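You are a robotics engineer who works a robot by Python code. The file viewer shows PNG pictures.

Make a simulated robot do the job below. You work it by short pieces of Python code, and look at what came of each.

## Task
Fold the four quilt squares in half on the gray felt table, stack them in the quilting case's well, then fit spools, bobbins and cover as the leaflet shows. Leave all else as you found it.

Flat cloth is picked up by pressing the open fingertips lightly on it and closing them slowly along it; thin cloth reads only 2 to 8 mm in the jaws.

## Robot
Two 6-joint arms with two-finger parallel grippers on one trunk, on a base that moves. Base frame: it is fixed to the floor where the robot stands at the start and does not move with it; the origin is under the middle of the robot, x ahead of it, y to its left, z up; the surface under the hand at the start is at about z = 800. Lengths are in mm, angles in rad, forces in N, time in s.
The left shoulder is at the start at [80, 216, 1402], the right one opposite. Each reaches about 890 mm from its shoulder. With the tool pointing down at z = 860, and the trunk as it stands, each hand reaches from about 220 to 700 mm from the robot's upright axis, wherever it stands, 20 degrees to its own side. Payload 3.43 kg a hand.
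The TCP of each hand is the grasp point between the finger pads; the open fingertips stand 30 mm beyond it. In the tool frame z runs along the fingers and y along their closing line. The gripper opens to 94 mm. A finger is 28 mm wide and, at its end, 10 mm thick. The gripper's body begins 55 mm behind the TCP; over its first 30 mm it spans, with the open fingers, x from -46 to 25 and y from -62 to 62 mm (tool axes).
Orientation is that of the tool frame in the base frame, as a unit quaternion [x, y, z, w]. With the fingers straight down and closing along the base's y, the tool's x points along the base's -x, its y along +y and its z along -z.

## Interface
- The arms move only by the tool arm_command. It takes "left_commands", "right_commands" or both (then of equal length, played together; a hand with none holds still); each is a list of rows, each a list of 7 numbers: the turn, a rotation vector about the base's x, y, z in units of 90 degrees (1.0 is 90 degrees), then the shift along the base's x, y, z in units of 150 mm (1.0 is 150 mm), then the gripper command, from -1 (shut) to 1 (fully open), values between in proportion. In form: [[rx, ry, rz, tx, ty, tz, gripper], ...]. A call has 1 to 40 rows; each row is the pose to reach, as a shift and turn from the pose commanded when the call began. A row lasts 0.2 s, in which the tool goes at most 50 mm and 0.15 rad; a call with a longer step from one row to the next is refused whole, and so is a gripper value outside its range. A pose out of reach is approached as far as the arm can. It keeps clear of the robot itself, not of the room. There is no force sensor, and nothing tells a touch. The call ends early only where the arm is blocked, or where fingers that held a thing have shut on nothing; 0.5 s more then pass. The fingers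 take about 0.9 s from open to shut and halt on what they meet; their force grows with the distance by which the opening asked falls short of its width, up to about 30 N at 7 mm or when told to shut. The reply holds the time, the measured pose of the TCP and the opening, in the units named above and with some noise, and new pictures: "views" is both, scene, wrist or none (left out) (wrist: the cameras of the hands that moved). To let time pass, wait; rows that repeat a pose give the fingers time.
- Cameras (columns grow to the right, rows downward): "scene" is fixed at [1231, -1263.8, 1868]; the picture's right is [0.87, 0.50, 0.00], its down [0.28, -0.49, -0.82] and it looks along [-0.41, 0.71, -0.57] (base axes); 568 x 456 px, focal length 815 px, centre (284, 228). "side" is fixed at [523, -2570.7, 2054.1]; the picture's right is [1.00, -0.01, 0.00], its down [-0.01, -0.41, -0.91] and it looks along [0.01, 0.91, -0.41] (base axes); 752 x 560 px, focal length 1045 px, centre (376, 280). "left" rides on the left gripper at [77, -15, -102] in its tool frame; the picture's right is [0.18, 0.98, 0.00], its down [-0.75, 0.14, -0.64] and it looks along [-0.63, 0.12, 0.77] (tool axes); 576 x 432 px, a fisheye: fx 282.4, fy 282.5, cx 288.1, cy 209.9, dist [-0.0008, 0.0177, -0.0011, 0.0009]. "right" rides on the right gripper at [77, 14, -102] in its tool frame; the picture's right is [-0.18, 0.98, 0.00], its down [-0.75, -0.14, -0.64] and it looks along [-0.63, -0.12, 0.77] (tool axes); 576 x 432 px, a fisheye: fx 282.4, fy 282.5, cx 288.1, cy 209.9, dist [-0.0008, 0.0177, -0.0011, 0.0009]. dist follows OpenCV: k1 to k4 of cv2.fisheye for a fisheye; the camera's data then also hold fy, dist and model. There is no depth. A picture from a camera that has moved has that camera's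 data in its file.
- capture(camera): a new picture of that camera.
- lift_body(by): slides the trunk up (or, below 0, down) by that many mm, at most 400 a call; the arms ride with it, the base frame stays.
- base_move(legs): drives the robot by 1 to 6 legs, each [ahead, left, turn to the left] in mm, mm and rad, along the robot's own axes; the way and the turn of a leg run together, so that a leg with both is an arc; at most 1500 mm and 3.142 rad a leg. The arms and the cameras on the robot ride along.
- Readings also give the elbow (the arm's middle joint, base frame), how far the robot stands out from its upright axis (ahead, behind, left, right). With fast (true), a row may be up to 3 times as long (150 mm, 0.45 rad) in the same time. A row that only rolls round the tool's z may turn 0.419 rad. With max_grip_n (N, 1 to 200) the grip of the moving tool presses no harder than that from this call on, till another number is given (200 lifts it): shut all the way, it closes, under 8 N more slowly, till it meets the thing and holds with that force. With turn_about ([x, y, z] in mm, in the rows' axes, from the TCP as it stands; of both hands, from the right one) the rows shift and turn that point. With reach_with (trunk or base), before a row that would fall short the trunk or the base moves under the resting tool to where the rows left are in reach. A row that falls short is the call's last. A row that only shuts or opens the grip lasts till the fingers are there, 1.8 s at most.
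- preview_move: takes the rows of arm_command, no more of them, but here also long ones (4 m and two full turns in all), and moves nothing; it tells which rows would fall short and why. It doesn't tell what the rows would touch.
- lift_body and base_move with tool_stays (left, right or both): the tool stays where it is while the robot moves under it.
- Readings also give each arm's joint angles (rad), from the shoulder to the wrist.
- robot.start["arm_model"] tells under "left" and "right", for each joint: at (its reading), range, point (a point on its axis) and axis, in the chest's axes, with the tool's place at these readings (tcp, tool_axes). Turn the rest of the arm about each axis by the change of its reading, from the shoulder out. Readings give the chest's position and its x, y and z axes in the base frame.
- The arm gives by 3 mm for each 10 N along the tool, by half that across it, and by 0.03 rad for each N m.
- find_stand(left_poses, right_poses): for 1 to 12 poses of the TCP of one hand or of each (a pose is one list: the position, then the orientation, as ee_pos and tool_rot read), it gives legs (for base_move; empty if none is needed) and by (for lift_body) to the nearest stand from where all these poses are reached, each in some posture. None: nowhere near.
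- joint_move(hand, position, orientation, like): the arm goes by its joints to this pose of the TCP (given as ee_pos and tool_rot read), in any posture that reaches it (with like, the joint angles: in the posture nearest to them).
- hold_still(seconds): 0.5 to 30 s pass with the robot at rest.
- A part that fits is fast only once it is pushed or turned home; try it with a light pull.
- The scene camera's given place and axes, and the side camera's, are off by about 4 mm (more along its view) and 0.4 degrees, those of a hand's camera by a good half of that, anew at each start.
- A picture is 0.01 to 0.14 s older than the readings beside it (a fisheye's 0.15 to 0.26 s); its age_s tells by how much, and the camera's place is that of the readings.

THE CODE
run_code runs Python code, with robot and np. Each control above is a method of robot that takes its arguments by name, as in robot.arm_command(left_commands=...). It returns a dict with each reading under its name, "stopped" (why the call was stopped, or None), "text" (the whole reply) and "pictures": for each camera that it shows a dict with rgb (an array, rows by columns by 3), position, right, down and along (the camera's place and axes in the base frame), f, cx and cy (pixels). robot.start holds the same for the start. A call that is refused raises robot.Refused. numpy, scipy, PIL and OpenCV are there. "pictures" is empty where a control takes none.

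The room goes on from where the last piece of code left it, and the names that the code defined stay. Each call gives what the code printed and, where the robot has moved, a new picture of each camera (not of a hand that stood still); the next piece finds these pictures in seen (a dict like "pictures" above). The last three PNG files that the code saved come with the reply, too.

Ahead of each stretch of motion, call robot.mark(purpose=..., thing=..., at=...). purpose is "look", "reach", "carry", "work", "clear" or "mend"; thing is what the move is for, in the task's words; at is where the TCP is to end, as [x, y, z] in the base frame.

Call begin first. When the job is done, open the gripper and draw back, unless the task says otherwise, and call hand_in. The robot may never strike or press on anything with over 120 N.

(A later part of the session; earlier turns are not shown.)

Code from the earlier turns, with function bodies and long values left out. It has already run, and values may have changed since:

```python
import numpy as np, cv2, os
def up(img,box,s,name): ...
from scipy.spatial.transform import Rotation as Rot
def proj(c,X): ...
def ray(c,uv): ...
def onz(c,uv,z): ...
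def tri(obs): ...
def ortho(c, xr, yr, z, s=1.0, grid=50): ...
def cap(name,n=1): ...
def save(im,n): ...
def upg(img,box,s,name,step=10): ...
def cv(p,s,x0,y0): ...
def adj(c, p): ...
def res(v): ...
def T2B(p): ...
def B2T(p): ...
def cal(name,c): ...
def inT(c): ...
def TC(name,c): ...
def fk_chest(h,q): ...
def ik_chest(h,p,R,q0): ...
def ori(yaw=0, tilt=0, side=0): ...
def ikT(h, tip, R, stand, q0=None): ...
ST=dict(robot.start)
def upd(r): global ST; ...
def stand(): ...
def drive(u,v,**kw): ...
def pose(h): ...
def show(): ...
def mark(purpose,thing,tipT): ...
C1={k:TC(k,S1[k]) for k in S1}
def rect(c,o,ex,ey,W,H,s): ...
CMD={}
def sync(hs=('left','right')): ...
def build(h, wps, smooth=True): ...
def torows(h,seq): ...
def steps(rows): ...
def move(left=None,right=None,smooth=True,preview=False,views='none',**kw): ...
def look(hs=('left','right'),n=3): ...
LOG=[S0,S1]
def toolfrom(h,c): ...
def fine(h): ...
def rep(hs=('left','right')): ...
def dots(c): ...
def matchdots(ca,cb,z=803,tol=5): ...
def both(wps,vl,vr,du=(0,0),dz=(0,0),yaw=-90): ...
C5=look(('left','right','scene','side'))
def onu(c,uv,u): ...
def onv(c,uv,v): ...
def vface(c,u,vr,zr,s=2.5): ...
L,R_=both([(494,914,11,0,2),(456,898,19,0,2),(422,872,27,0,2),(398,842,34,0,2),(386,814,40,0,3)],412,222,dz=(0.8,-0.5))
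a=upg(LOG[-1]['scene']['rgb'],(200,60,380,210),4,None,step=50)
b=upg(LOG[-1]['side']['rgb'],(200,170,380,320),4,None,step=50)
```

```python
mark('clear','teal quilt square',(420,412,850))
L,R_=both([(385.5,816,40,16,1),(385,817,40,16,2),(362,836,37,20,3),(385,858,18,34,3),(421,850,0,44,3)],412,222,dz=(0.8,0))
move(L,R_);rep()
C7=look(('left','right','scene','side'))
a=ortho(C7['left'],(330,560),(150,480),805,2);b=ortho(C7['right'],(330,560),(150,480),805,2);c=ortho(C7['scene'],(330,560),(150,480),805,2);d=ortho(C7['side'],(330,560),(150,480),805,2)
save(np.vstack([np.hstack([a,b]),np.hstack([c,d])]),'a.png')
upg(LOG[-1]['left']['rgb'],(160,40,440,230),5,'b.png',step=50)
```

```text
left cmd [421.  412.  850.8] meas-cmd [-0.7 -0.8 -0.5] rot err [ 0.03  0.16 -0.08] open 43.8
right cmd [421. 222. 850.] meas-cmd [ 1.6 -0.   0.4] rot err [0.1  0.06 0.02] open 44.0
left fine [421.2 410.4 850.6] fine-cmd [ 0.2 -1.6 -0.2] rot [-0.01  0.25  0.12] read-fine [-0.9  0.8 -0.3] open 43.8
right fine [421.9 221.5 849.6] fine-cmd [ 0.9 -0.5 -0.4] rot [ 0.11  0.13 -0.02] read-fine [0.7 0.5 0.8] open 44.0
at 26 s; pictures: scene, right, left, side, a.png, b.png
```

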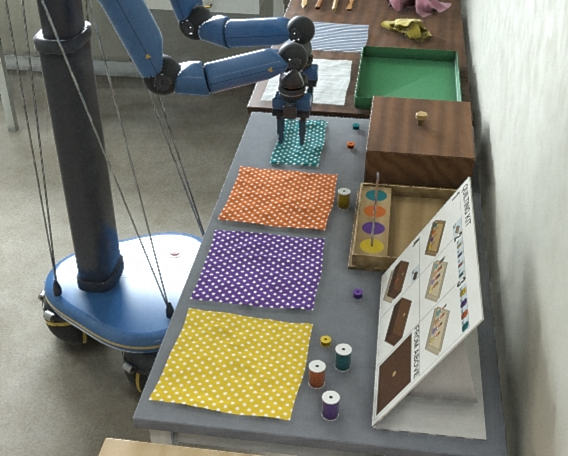

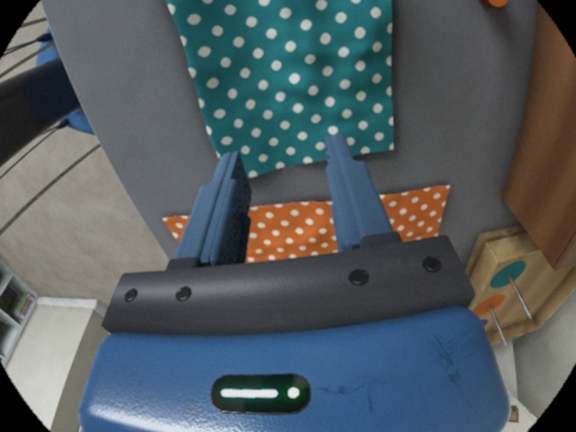

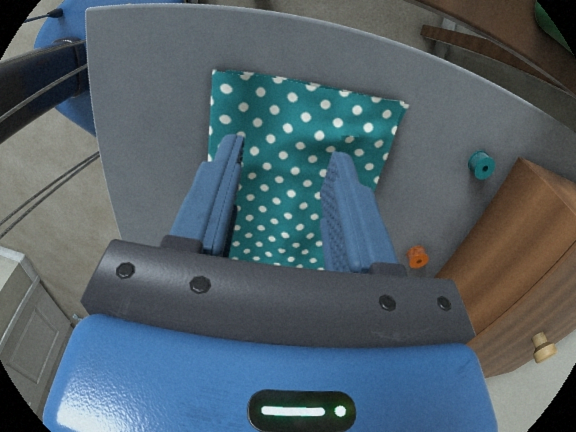

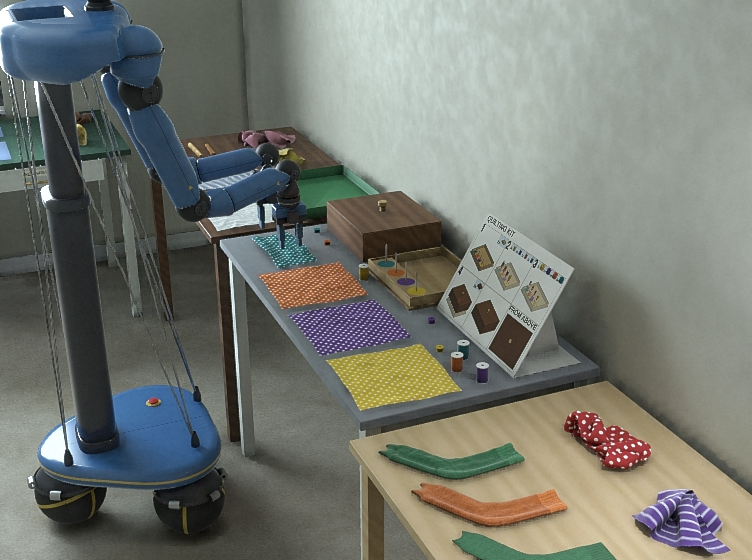

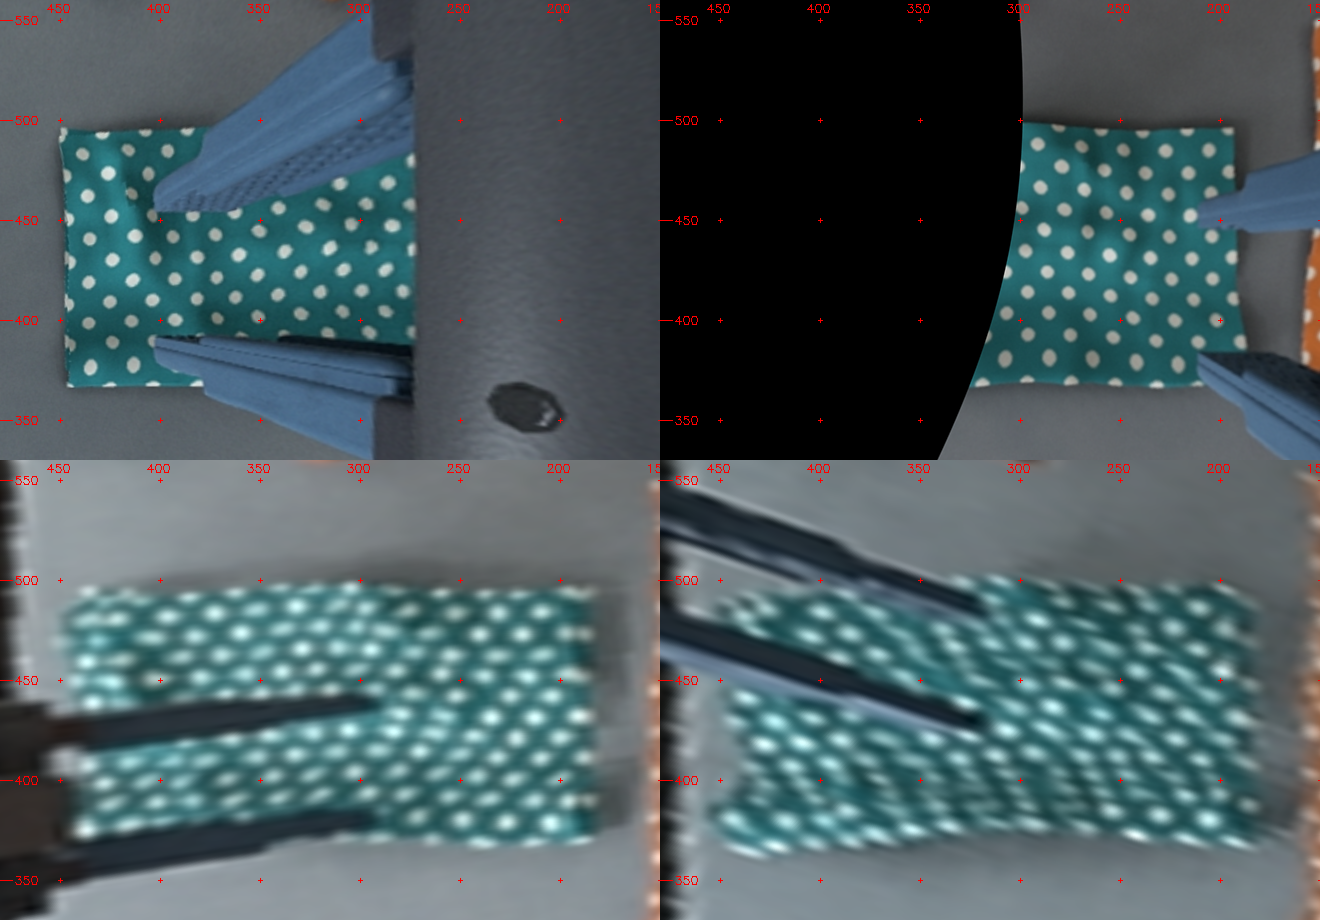

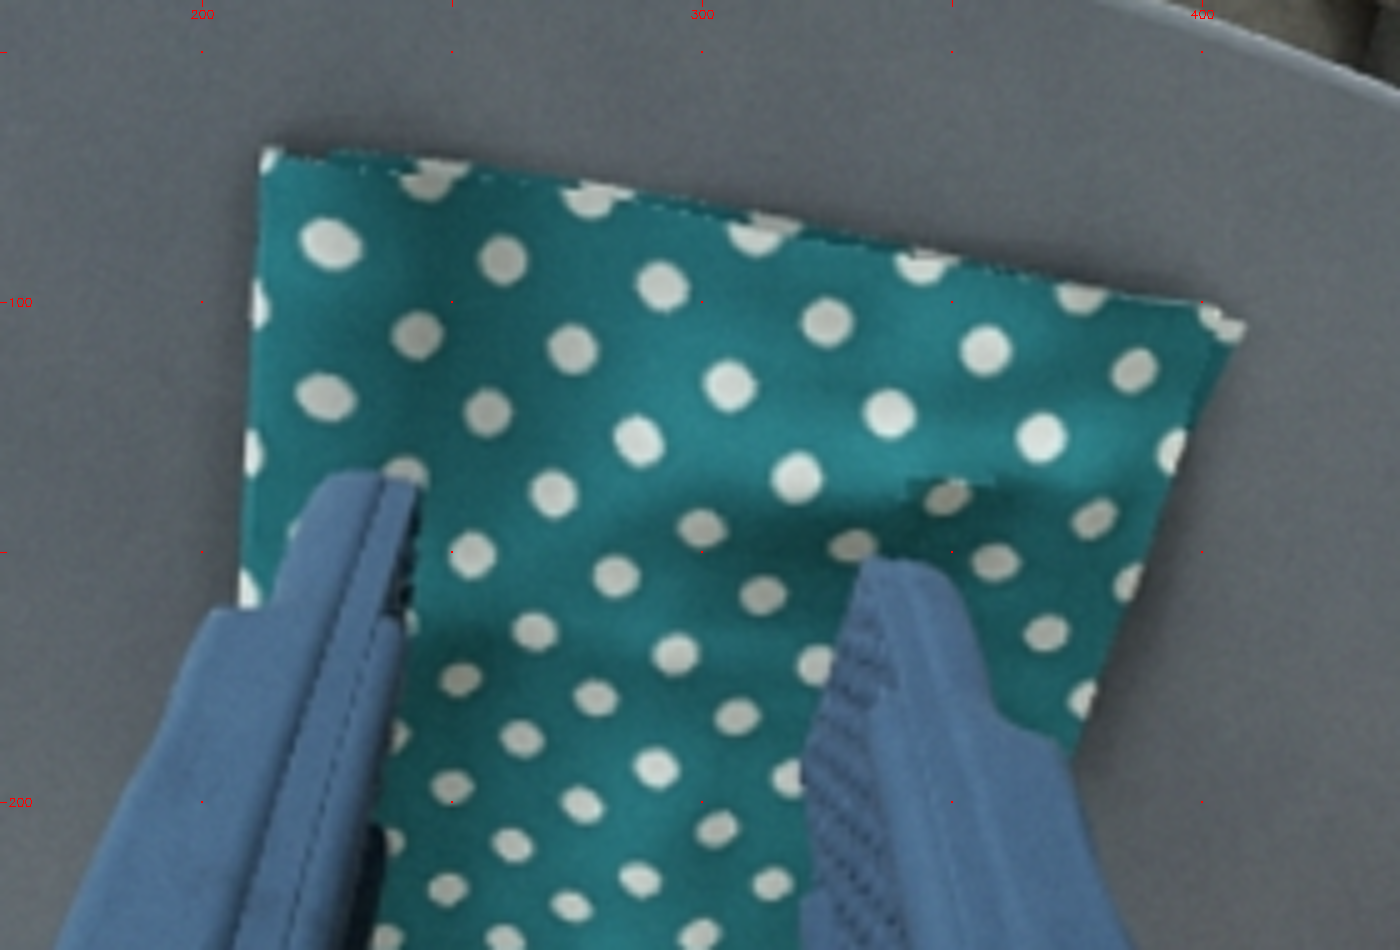

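```python
def drive2(u,v,**kw):
    s0,h0=stand();f0={h:fine(h) for h in CMD}
    r=drive(u,v,**kw);s1,h1=stand()
    Rz=Rot.from_rotvec([0,0,np.radians(h1-h0)]).as_matrix()
    for h in CMD:
        f1=fine(h)
        CMD[h]=(np.r_[(f1[0]+Rz@(CMD[h][0]-f0[h][0]))[:2],CMD[h][0][2]],Rz@CMD[h][1])
    return r
mark('reach','orange quilt square',(423,123,802))
drive2(-80,31);rep()
C8=look()
a=ortho(C8['left'],(260,600),(-140,190),804.5,2);b=ortho(C8['right'],(260,600),(-140,190),804.5,2)
save(np.hstack([a,b]),'a.png')
```

```text
stand (array([ -84.19,   32.4 , 1402.2 ]), np.float64(0.28805823058902513))
left fine [420.6 129.3 850.2] fine-cmd [ 0.3 -1.6 -0.6] rot [-0.17  0.24 -0.19] read-fine [-0.9  0.8 -0.3] open 43.8
right fine [422.7 -59.  849.7] fine-cmd [ 0.9 -0.5 -0.3] rot [-0.04  0.13 -0.32] read-fine [0.7 0.6 0.7] open 44.0
at 29 s; pictures: scene, right, left, side, a.png
```

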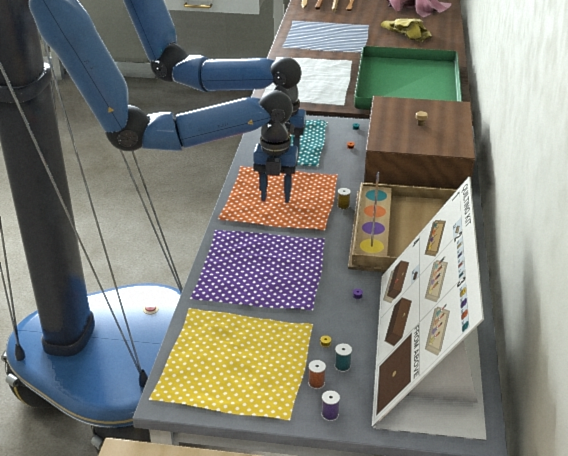

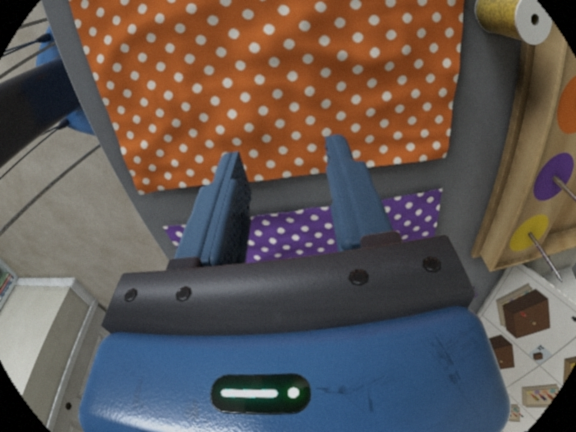

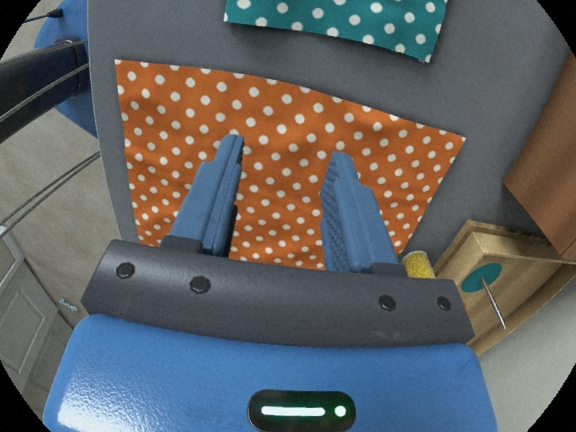

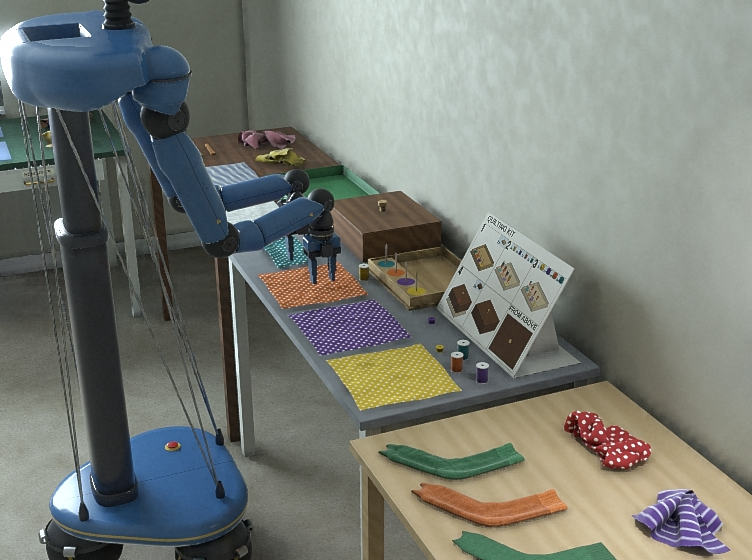

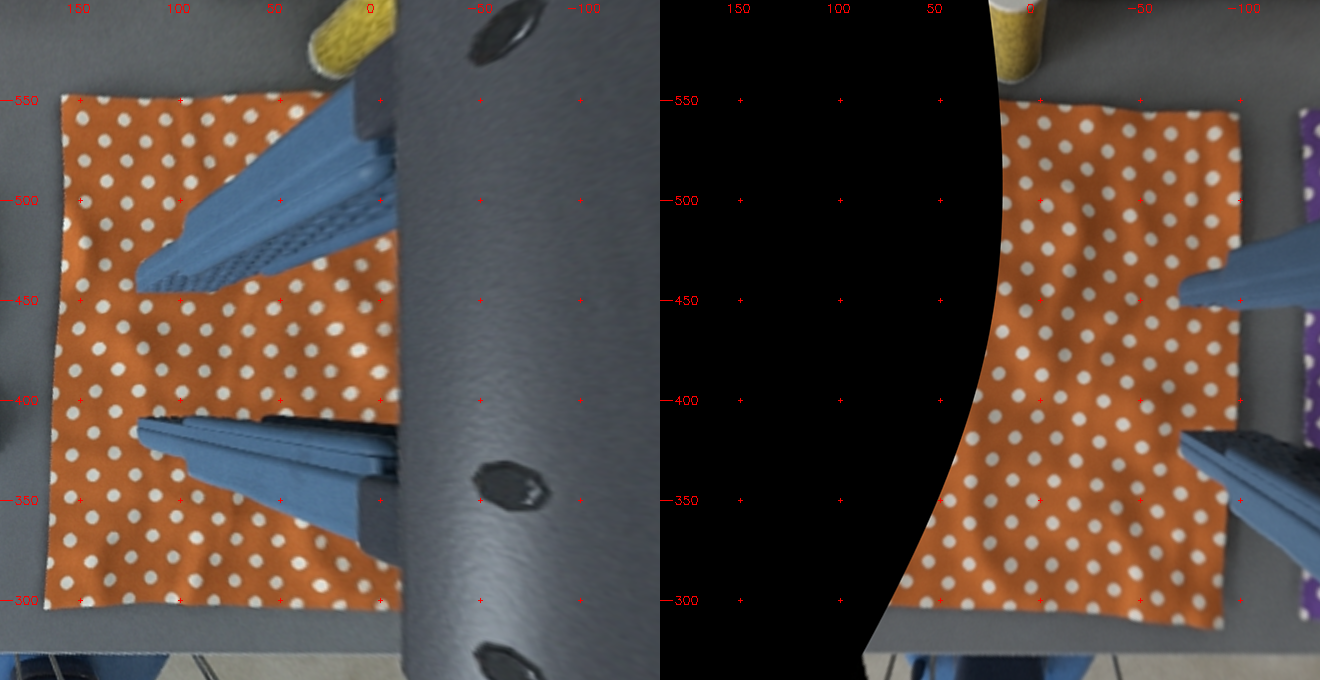

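```python
ZC={'left':801.6,'right':799.8}   # tip reading at contact on one layer
def pinch(pl,pr,g=44,press=1.8,dz=0,n=4):
    yaw=-90-np.degrees(np.arctan2(pl[0]-pr[0],pl[1]-pr[1]));R=ori(yaw);W={}
    for h,p in(('left',pl),('right',pr)):
        z=ZC[h]+dz
        W[h]=[((p[0],p[1],z+7),R,g,n),((p[0],p[1],z-press+0.5),R,g,2),((p[0],p[1],z-press+0.3),R,g,1),((p[0],p[1],z-press-0.5),R,0,8),(None,R,0,1)]
    t0=ST['time_s'];move(W['left'],W['right']);rep();print('took',ST['time_s']-t0)
def handpics(name='a.png'):
    C=look()
    a=upg(LOG[-1]['left']['rgb'],(40,40,540,290),2,None,step=50);b=upg(LOG[-1]['right']['rgb'],(40,10,540,260),2,None,step=50)
    save(np.vstack([a,b]),name);return C
pinch((424,128),(416.5,-62))
```

```text
left cmd [424.  128.  799.3] meas-cmd [-0.4 -3.1  2.1] rot err [ 0.03  0.16 -0.11] open 1.8
right cmd [416.5 -62.  797.5] meas-cmd [ 1.7 -1.5  3. ] rot err [-0.03 -0.16 -0.2 ] open 1.8
left fine [424.3 124.  801.6] fine-cmd [ 0.3 -4.   2.3] rot [-0.04  0.12  0.05] read-fine [-0.8  0.9 -0.2] open 1.8
right fine [417.4 -64.1 799.6] fine-cmd [ 0.9 -2.1  2.1] rot [ 0.   -0.15 -0.27] read-fine [0.8 0.7 0.9] open 1.8
took 4.699999999999996
at 33 s; pictures: scene, right, left, side
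```

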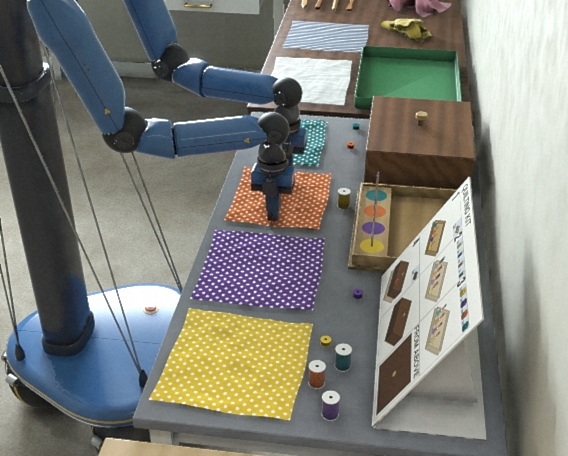

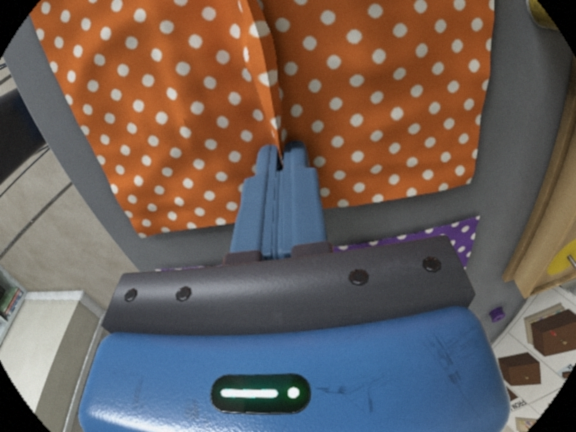

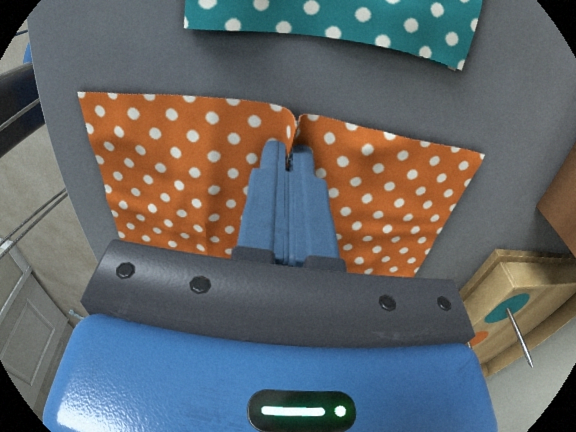

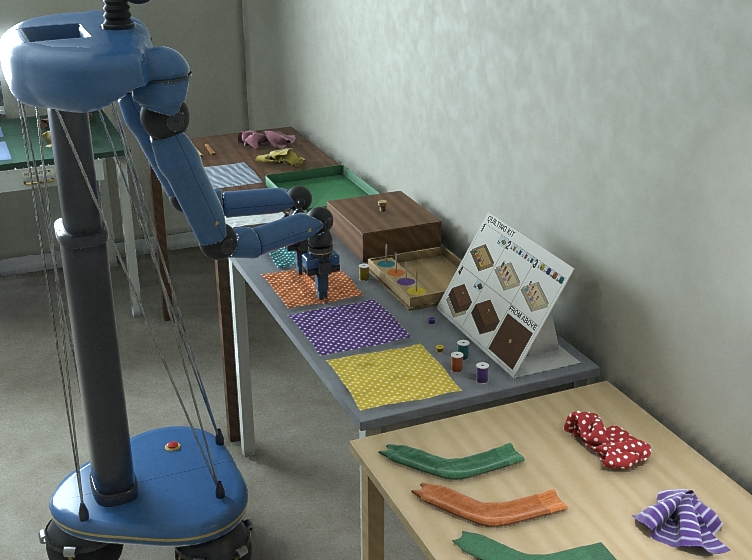

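```python
def foldlay(thing,uh=505):
    pl,pr=CMD['left'][0],CMD['right'][0];d=pl[:2]-pr[:2];W=np.linalg.norm(d);vc=(pl[1]+pr[1])/2;u0=(pl[0]+pr[0])/2
    wps=[(u0+3,822,0,0,2),((u0+uh)/2+8,892,3,0,4),(uh,931,6,0,4),(uh-1,930,7,0,1),(uh-11,914,11,0,2),(uh-49,898,19,0,2),(uh-83,872,27,0,2),(uh-107,842,34,0,2),(uh-119,814,40,0,3)]
    L,R=both(wps,vc+W/2,vc-W/2,dz=(0.8,-0.5))
    # ease out the square's own skew over the lift
    for i,f in enumerate([0.9,0.35]):
        L[i]=((L[i][0][0]+f*d[0]/2,)+L[i][0][1:],)+L[i][1:];R[i]=((R[i][0][0]-f*d[0]/2,)+R[i][0][1:],)+R[i][1:]
    mark('work',thing,(uh-119,vc+W/2,814));move(L,R);rep()
def release(thing,end=(421,850,0,44)):
    u=CMD['left'][0][0];vl,vr=CMD['left'][0][1],CMD['right'][0][1]
    mark('clear',thing,(end[0],vl,end[1]))
    L,R=both([(u-.5,816,40,16,1),(u-1,817,40,16,2),(u-24,836,37,20,3),((u-24+end[0])/2-6,858,(37+end[2])/2,34,3),end+(3,)],vl,vr,dz=(0.8,0))
    move(L,R);rep()
def quad(vr,ur=(330,560),z=805,name='a.png'):
    C=look(('left','right','scene','side'))
    ims=[ortho(C[k],ur,vr,z,2) for k in('left','right','scene','side')]
    save(np.vstack([np.hstack(ims[:2]),np.hstack(ims[2:])]),name);return C
foldlay('orange quilt square')
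if min(ST['left_opening'],ST['right_opening'])>1: release('orange quilt square')
C9=quad((-140,190))
```

```text
left cmd [386.  128.1 814.8] meas-cmd [-0.8 -2.  -0.9] rot err [ 0.13  0.42 -0.21] open 1.8
right cmd [386.  -62.1 813.5] meas-cmd [ 1.3 -1.5  0.5] rot err [ 0.22  0.22 -0.08] open 1.8
left fine [386.1 125.6 814.2] fine-cmd [ 0.1 -2.5 -0.6] rot [0.1  0.42 0.  ] read-fine [-0.9  0.5 -0.4] open 1.8
right fine [386.6 -64.  813.2] fine-cmd [ 0.6 -1.9 -0.3] rot [ 0.38  0.19 -0.07] read-fine [0.7 0.4 0.8] open 1.8
left cmd [421.  128.1 850.8] meas-cmd [ 0.2 -1.5 -1. ] rot err [-0.1   0.35 -0.4 ] open 44.5
right cmd [421.  -62.1 850. ] meas-cmd [ 1.2 -1.5 -0.5] rot err [-0.03  0.25 -0.49] open 43.8
left fine [422.1 125.7 850. ] fine-cmd [ 1.1 -2.4 -0.8] rot [-0.14  0.29 -0.24] read-fine [-0.8  0.9 -0.2] open 44.5
right fine [421.4 -64.2 848.7] fine-cmd [ 0.4 -2.1 -1.3] rot [ 0.03  0.3  -0.5 ] read-fine [0.8 0.7 0.8] open 43.8
at 42 s; pictures: scene, right, left, side, a.png
```

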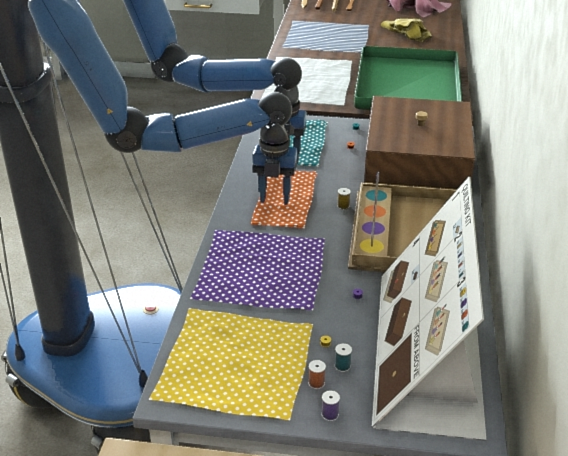

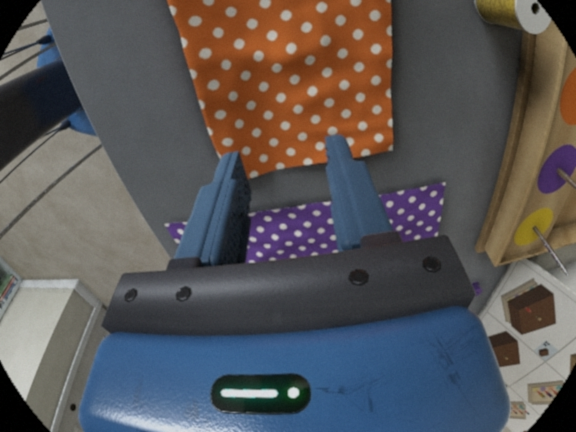

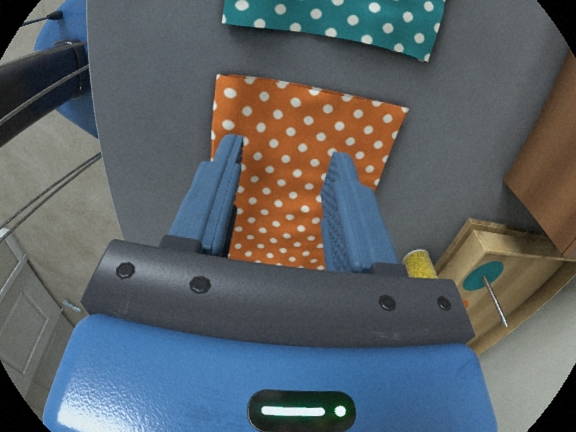

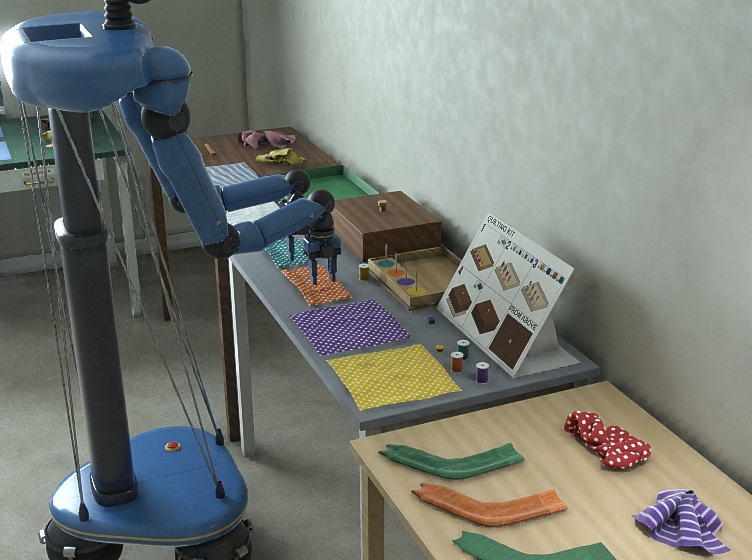

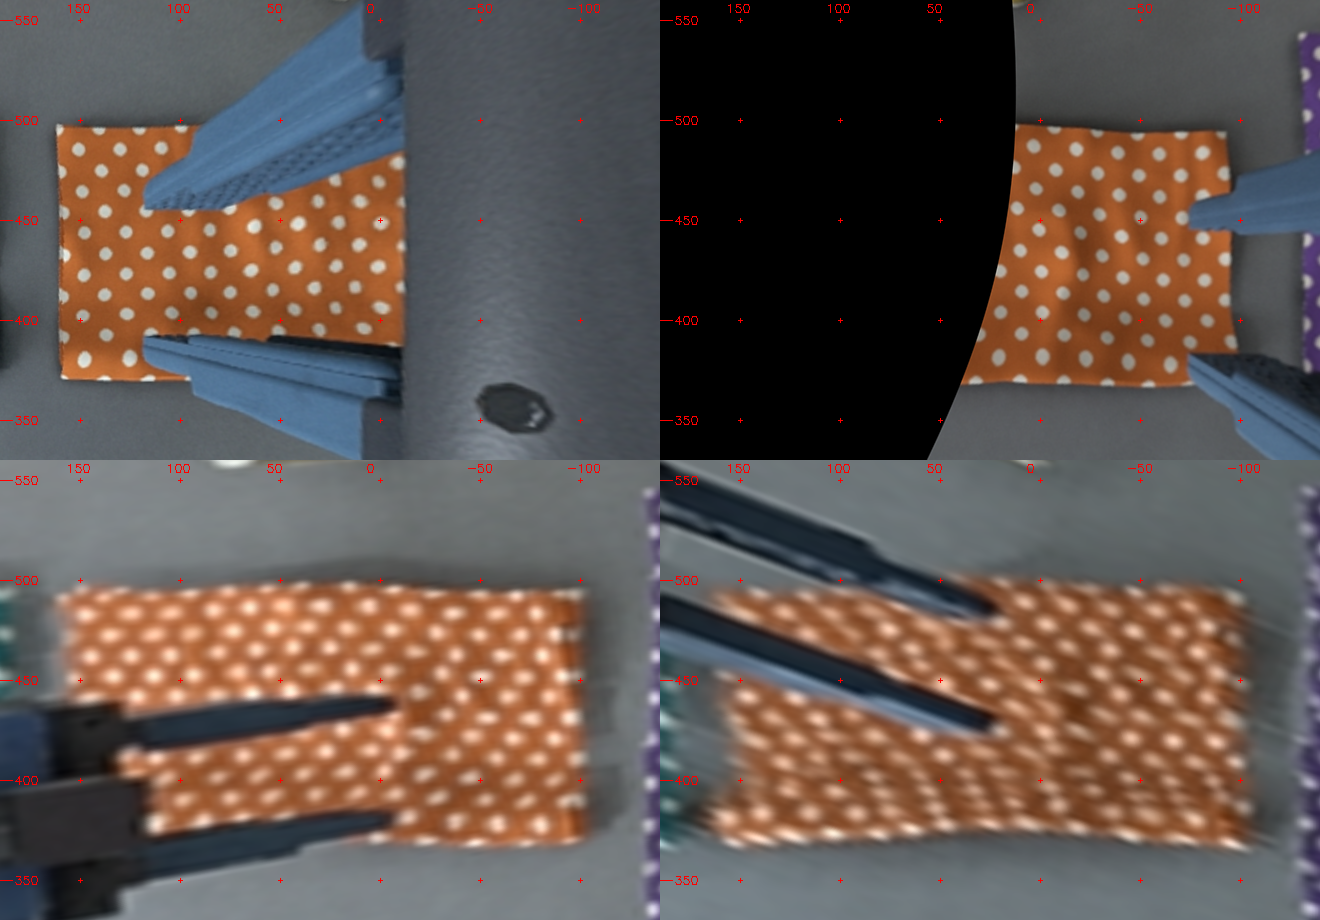

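```python
def resync():
    for h in CMD:
        p,R=fine(h);CMD[h]=(np.r_[p[:2],CMD[h][0][2]],CMD[h][1])
mark('reach','purple quilt square',(420,-162,802))
drive2(-80,-255);resync();rep()
C10=look()
a=ortho(C10['left'],(260,600),(-425,-95),804.5,2);b=ortho(C10['right'],(260,600),(-425,-95),804.5,2)
save(np.hstack([a,b]),'a.png')
```

```text
stand (array([ -77.71, -260.13, 1402.2 ]), np.float64(-0.45678690308104575))
left fine [ 424.4 -171.   850.5] fine-cmd [ 0.   0.  -0.3] rot [-0.09  0.23 -0.09] read-fine [-0.7  0.7 -0.3] open 44.5
right fine [ 422.  -361.   849.3] fine-cmd [ 0.   0.  -0.7] rot [ 0.08  0.22 -0.35] read-fine [0.8 0.7 0.7] open 43.8
at 45 s; pictures: scene, right, left, side, a.png
```

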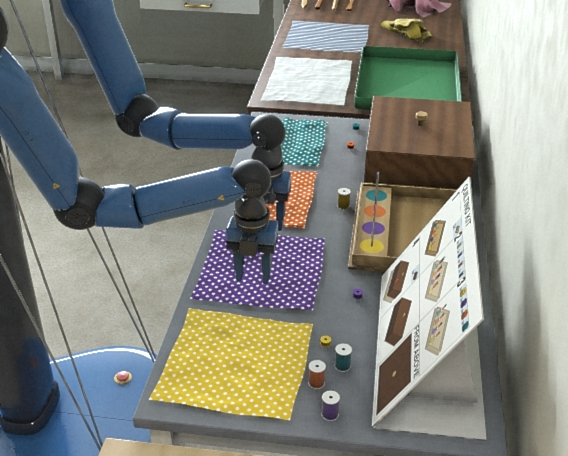

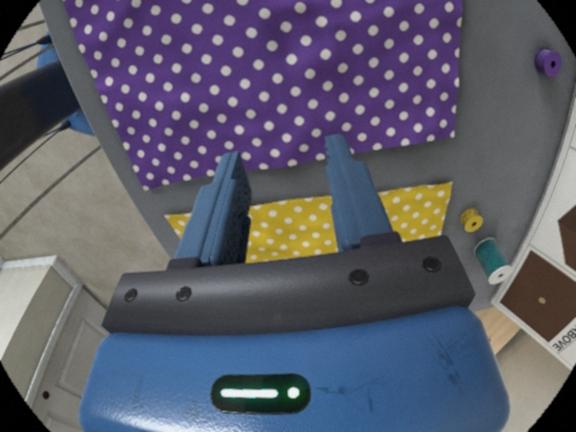

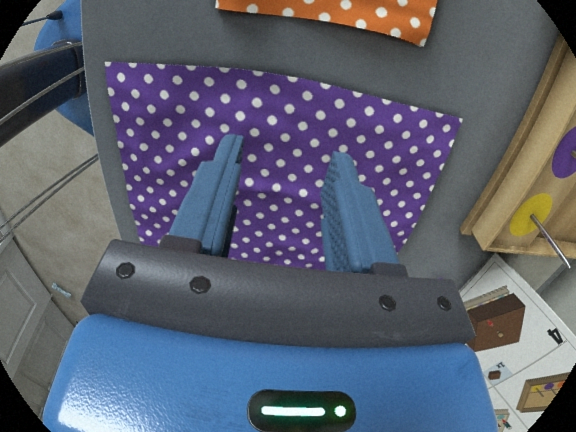

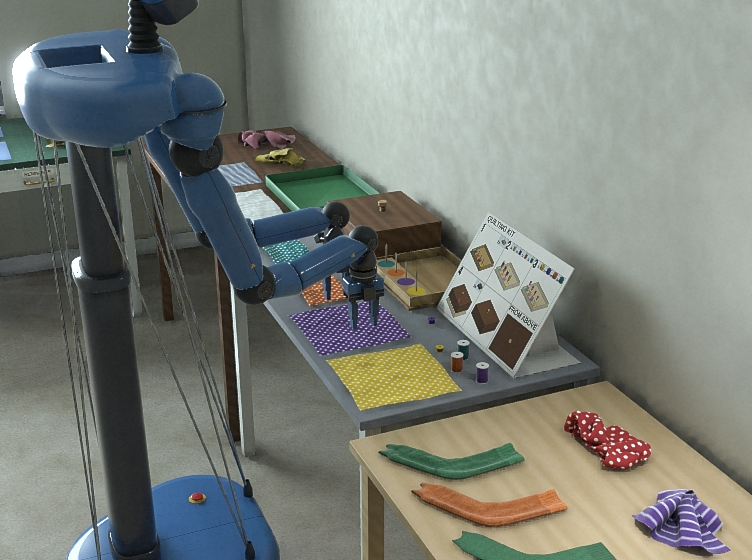

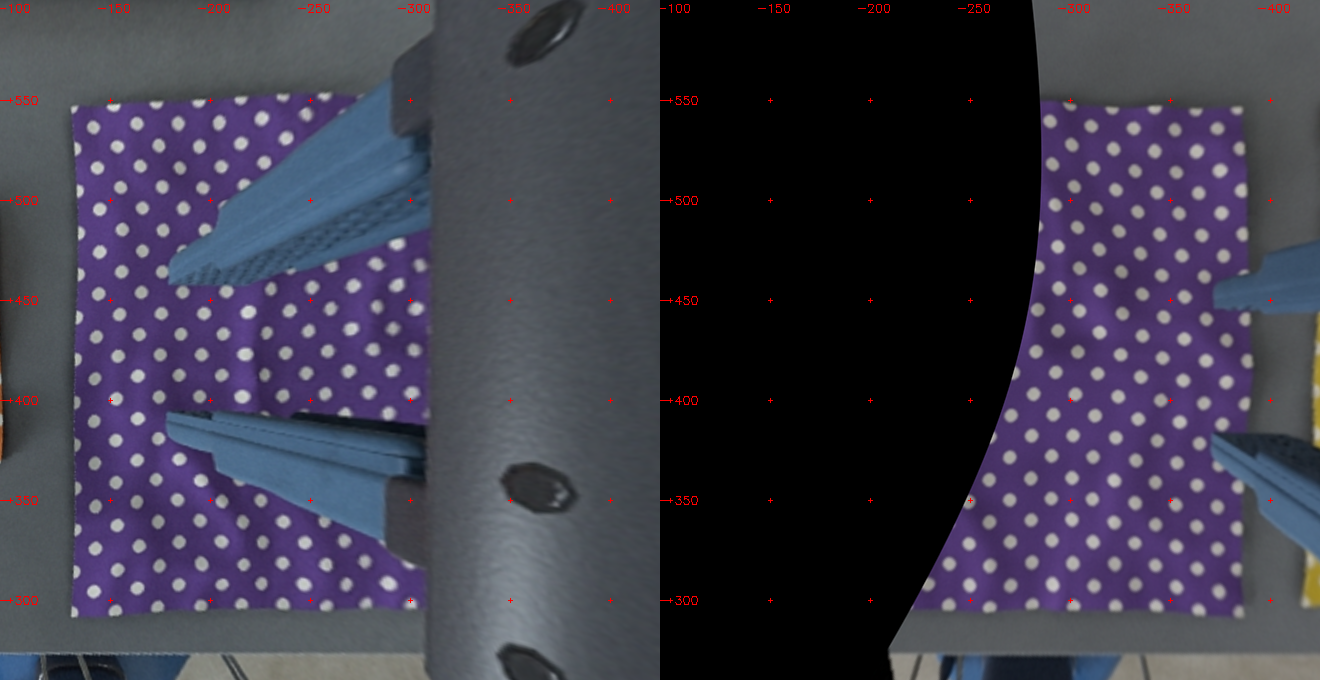

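```python
pinch((421,-166),(420,-356))
handpics('b.png')
if min(ST['left_opening'],ST['right_opening'])>1.2:
    foldlay('purple quilt square')
    if min(ST['left_opening'],ST['right_opening'])>1: release('purple quilt square')
C11=quad((-425,-95))
```

```text
left cmd [ 421.  -166.   799.3] meas-cmd [-0.5  1.3  2.1] rot err [-0.32  0.06 -0.19] open 1.8
right cmd [ 420.  -356.   797.5] meas-cmd [0.9 2.1 3. ] rot err [-0.06  0.1  -0.19] open 1.8
left fine [ 421.3 -165.4  801.6] fine-cmd [0.3 0.6 2.3] rot [-0.33  0.14  0.02] read-fine [-0.8  0.8 -0.2] open 1.8
right fine [ 420.2 -354.5  799.9] fine-cmd [0.2 1.5 2.4] rot [-0.02  0.08 -0.19] read-fine [0.8 0.6 0.6] open 1.8
took 5.399999999999999
left cmd [ 386.  -166.   814.8] meas-cmd [-0.7  1.5 -0.4] rot err [ 0.1   0.53 -0.32] open 1.8
right cmd [ 386.  -356.   813.5] meas-cmd [ 1.3  1.4 -0. ] rot err [ 0.48  0.17 -0.32] open 1.8
left fine [ 386.2 -165.1  814.6] fine-cmd [ 0.2  0.9 -0.2] rot [-0.01  0.52 -0.14] read-fine [-0.8  0.6 -0.2] open 1.8
right fine [ 386.4 -355.2  812.6] fine-cmd [ 0.4  0.8 -0.9] rot [ 0.51  0.2  -0.25] read-fine [0.9 0.5 0.8] open 1.8
left cmd [ 421.  -166.   850.8] meas-cmd [-0.4  0.7 -1.2] rot err [-0.29  0.22 -0.49] open 43.8
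right cmd [ 421. -356.  850.] meas-cmd [1.7 0.7 0.3] rot err [ 0.16  0.38 -0.08] open 43.8
left fine [ 421.4 -166.1  849.9] fine-cmd [ 0.4 -0.1 -0.9] rot [-0.34  0.2  -0.28] read-fine [-0.8  0.8 -0.3] open 43.8
right fine [ 421.9 -356.   849.5] fine-cmd [ 0.9  0.  -0.5] rot [ 0.15  0.42 -0.19] read-fine [0.8 0.7 0.8] open 43.8
at 60 s; pictures: scene, right, left, side, b.png, a.png
```

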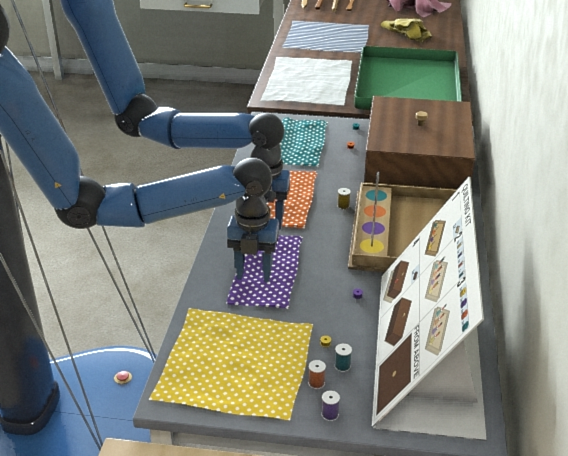

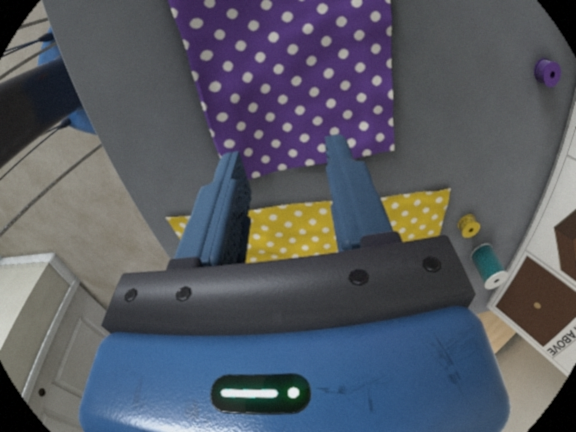

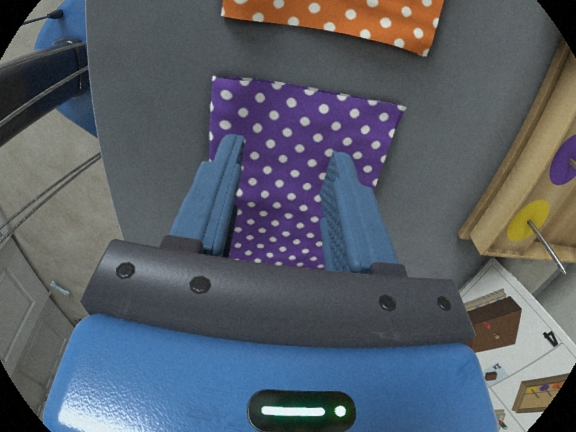

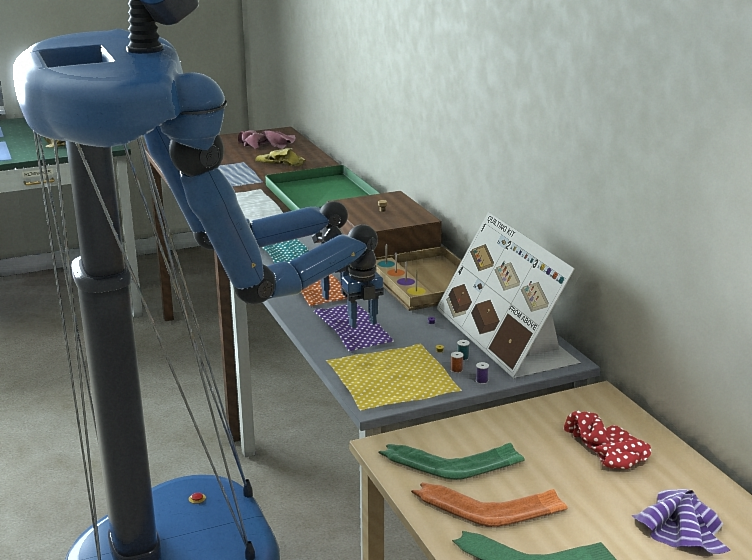

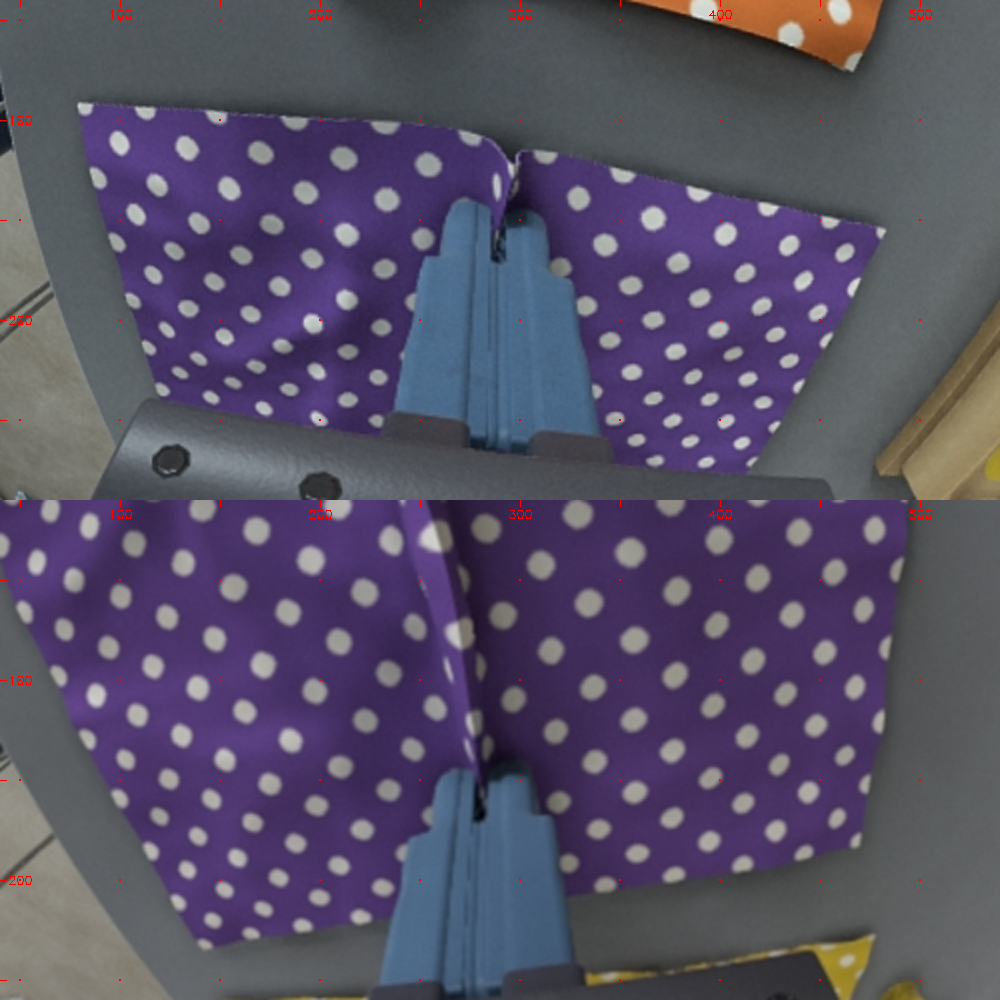

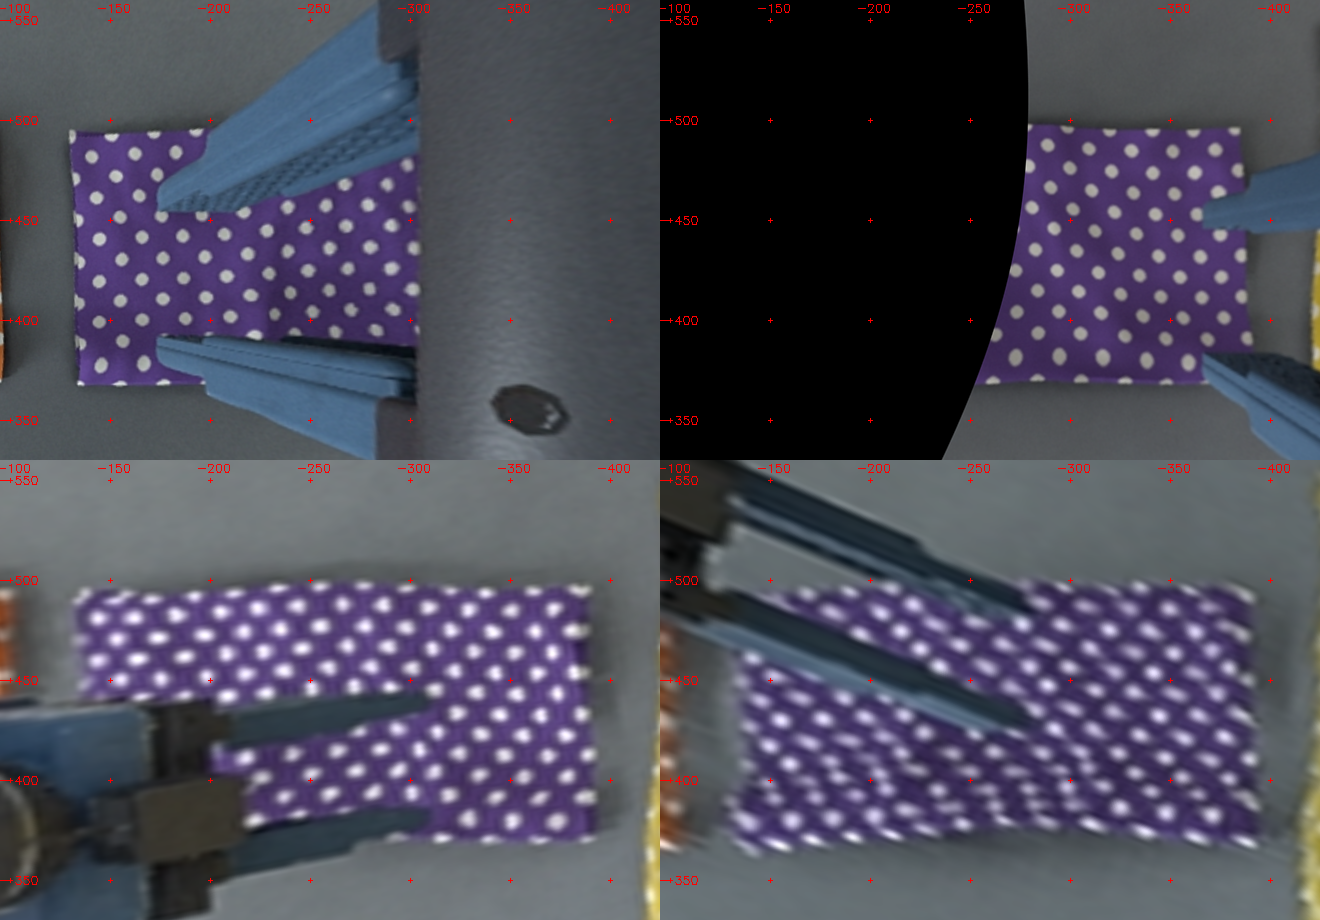

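```python
X,e=tri([(C1['scene'],np.array([105,438.])),(C1['side'],np.array([350,440.]))]);print('wood table corner',X,e)
if X[0]>215:
    mark('reach','yellow quilt square',(424,-454,802))
    drive2(-80,-547);resync();rep()
    C12=look()
    a=ortho(C12['left'],(260,600),(-715,-385),804.5,2);b=ortho(C12['right'],(260,600),(-715,-385),804.5,2)
    save(np.hstack([a,b]),'a.png')
```

```text
wood table corner [ 231.67 -747.36  783.88] [array([ 0. , -0.2]), array([0.1, 0.1])]
stand (array([ -77.9 , -545.97, 1402.1 ]), np.float64(0.11617089204977799))
left fine [ 419.1 -448.7  850. ] fine-cmd [ 0.   0.  -0.8] rot [-0.09  0.16 -0.25] read-fine [-0.9  0.6 -0.1] open 43.8
right fine [ 421.1 -638.7  849.6] fine-cmd [ 0.   0.  -0.4] rot [ 0.39  0.37 -0.12] read-fine [0.8 0.7 0.7] open 43.8
at 61 s; pictures: scene, right, left, side, a.png
```

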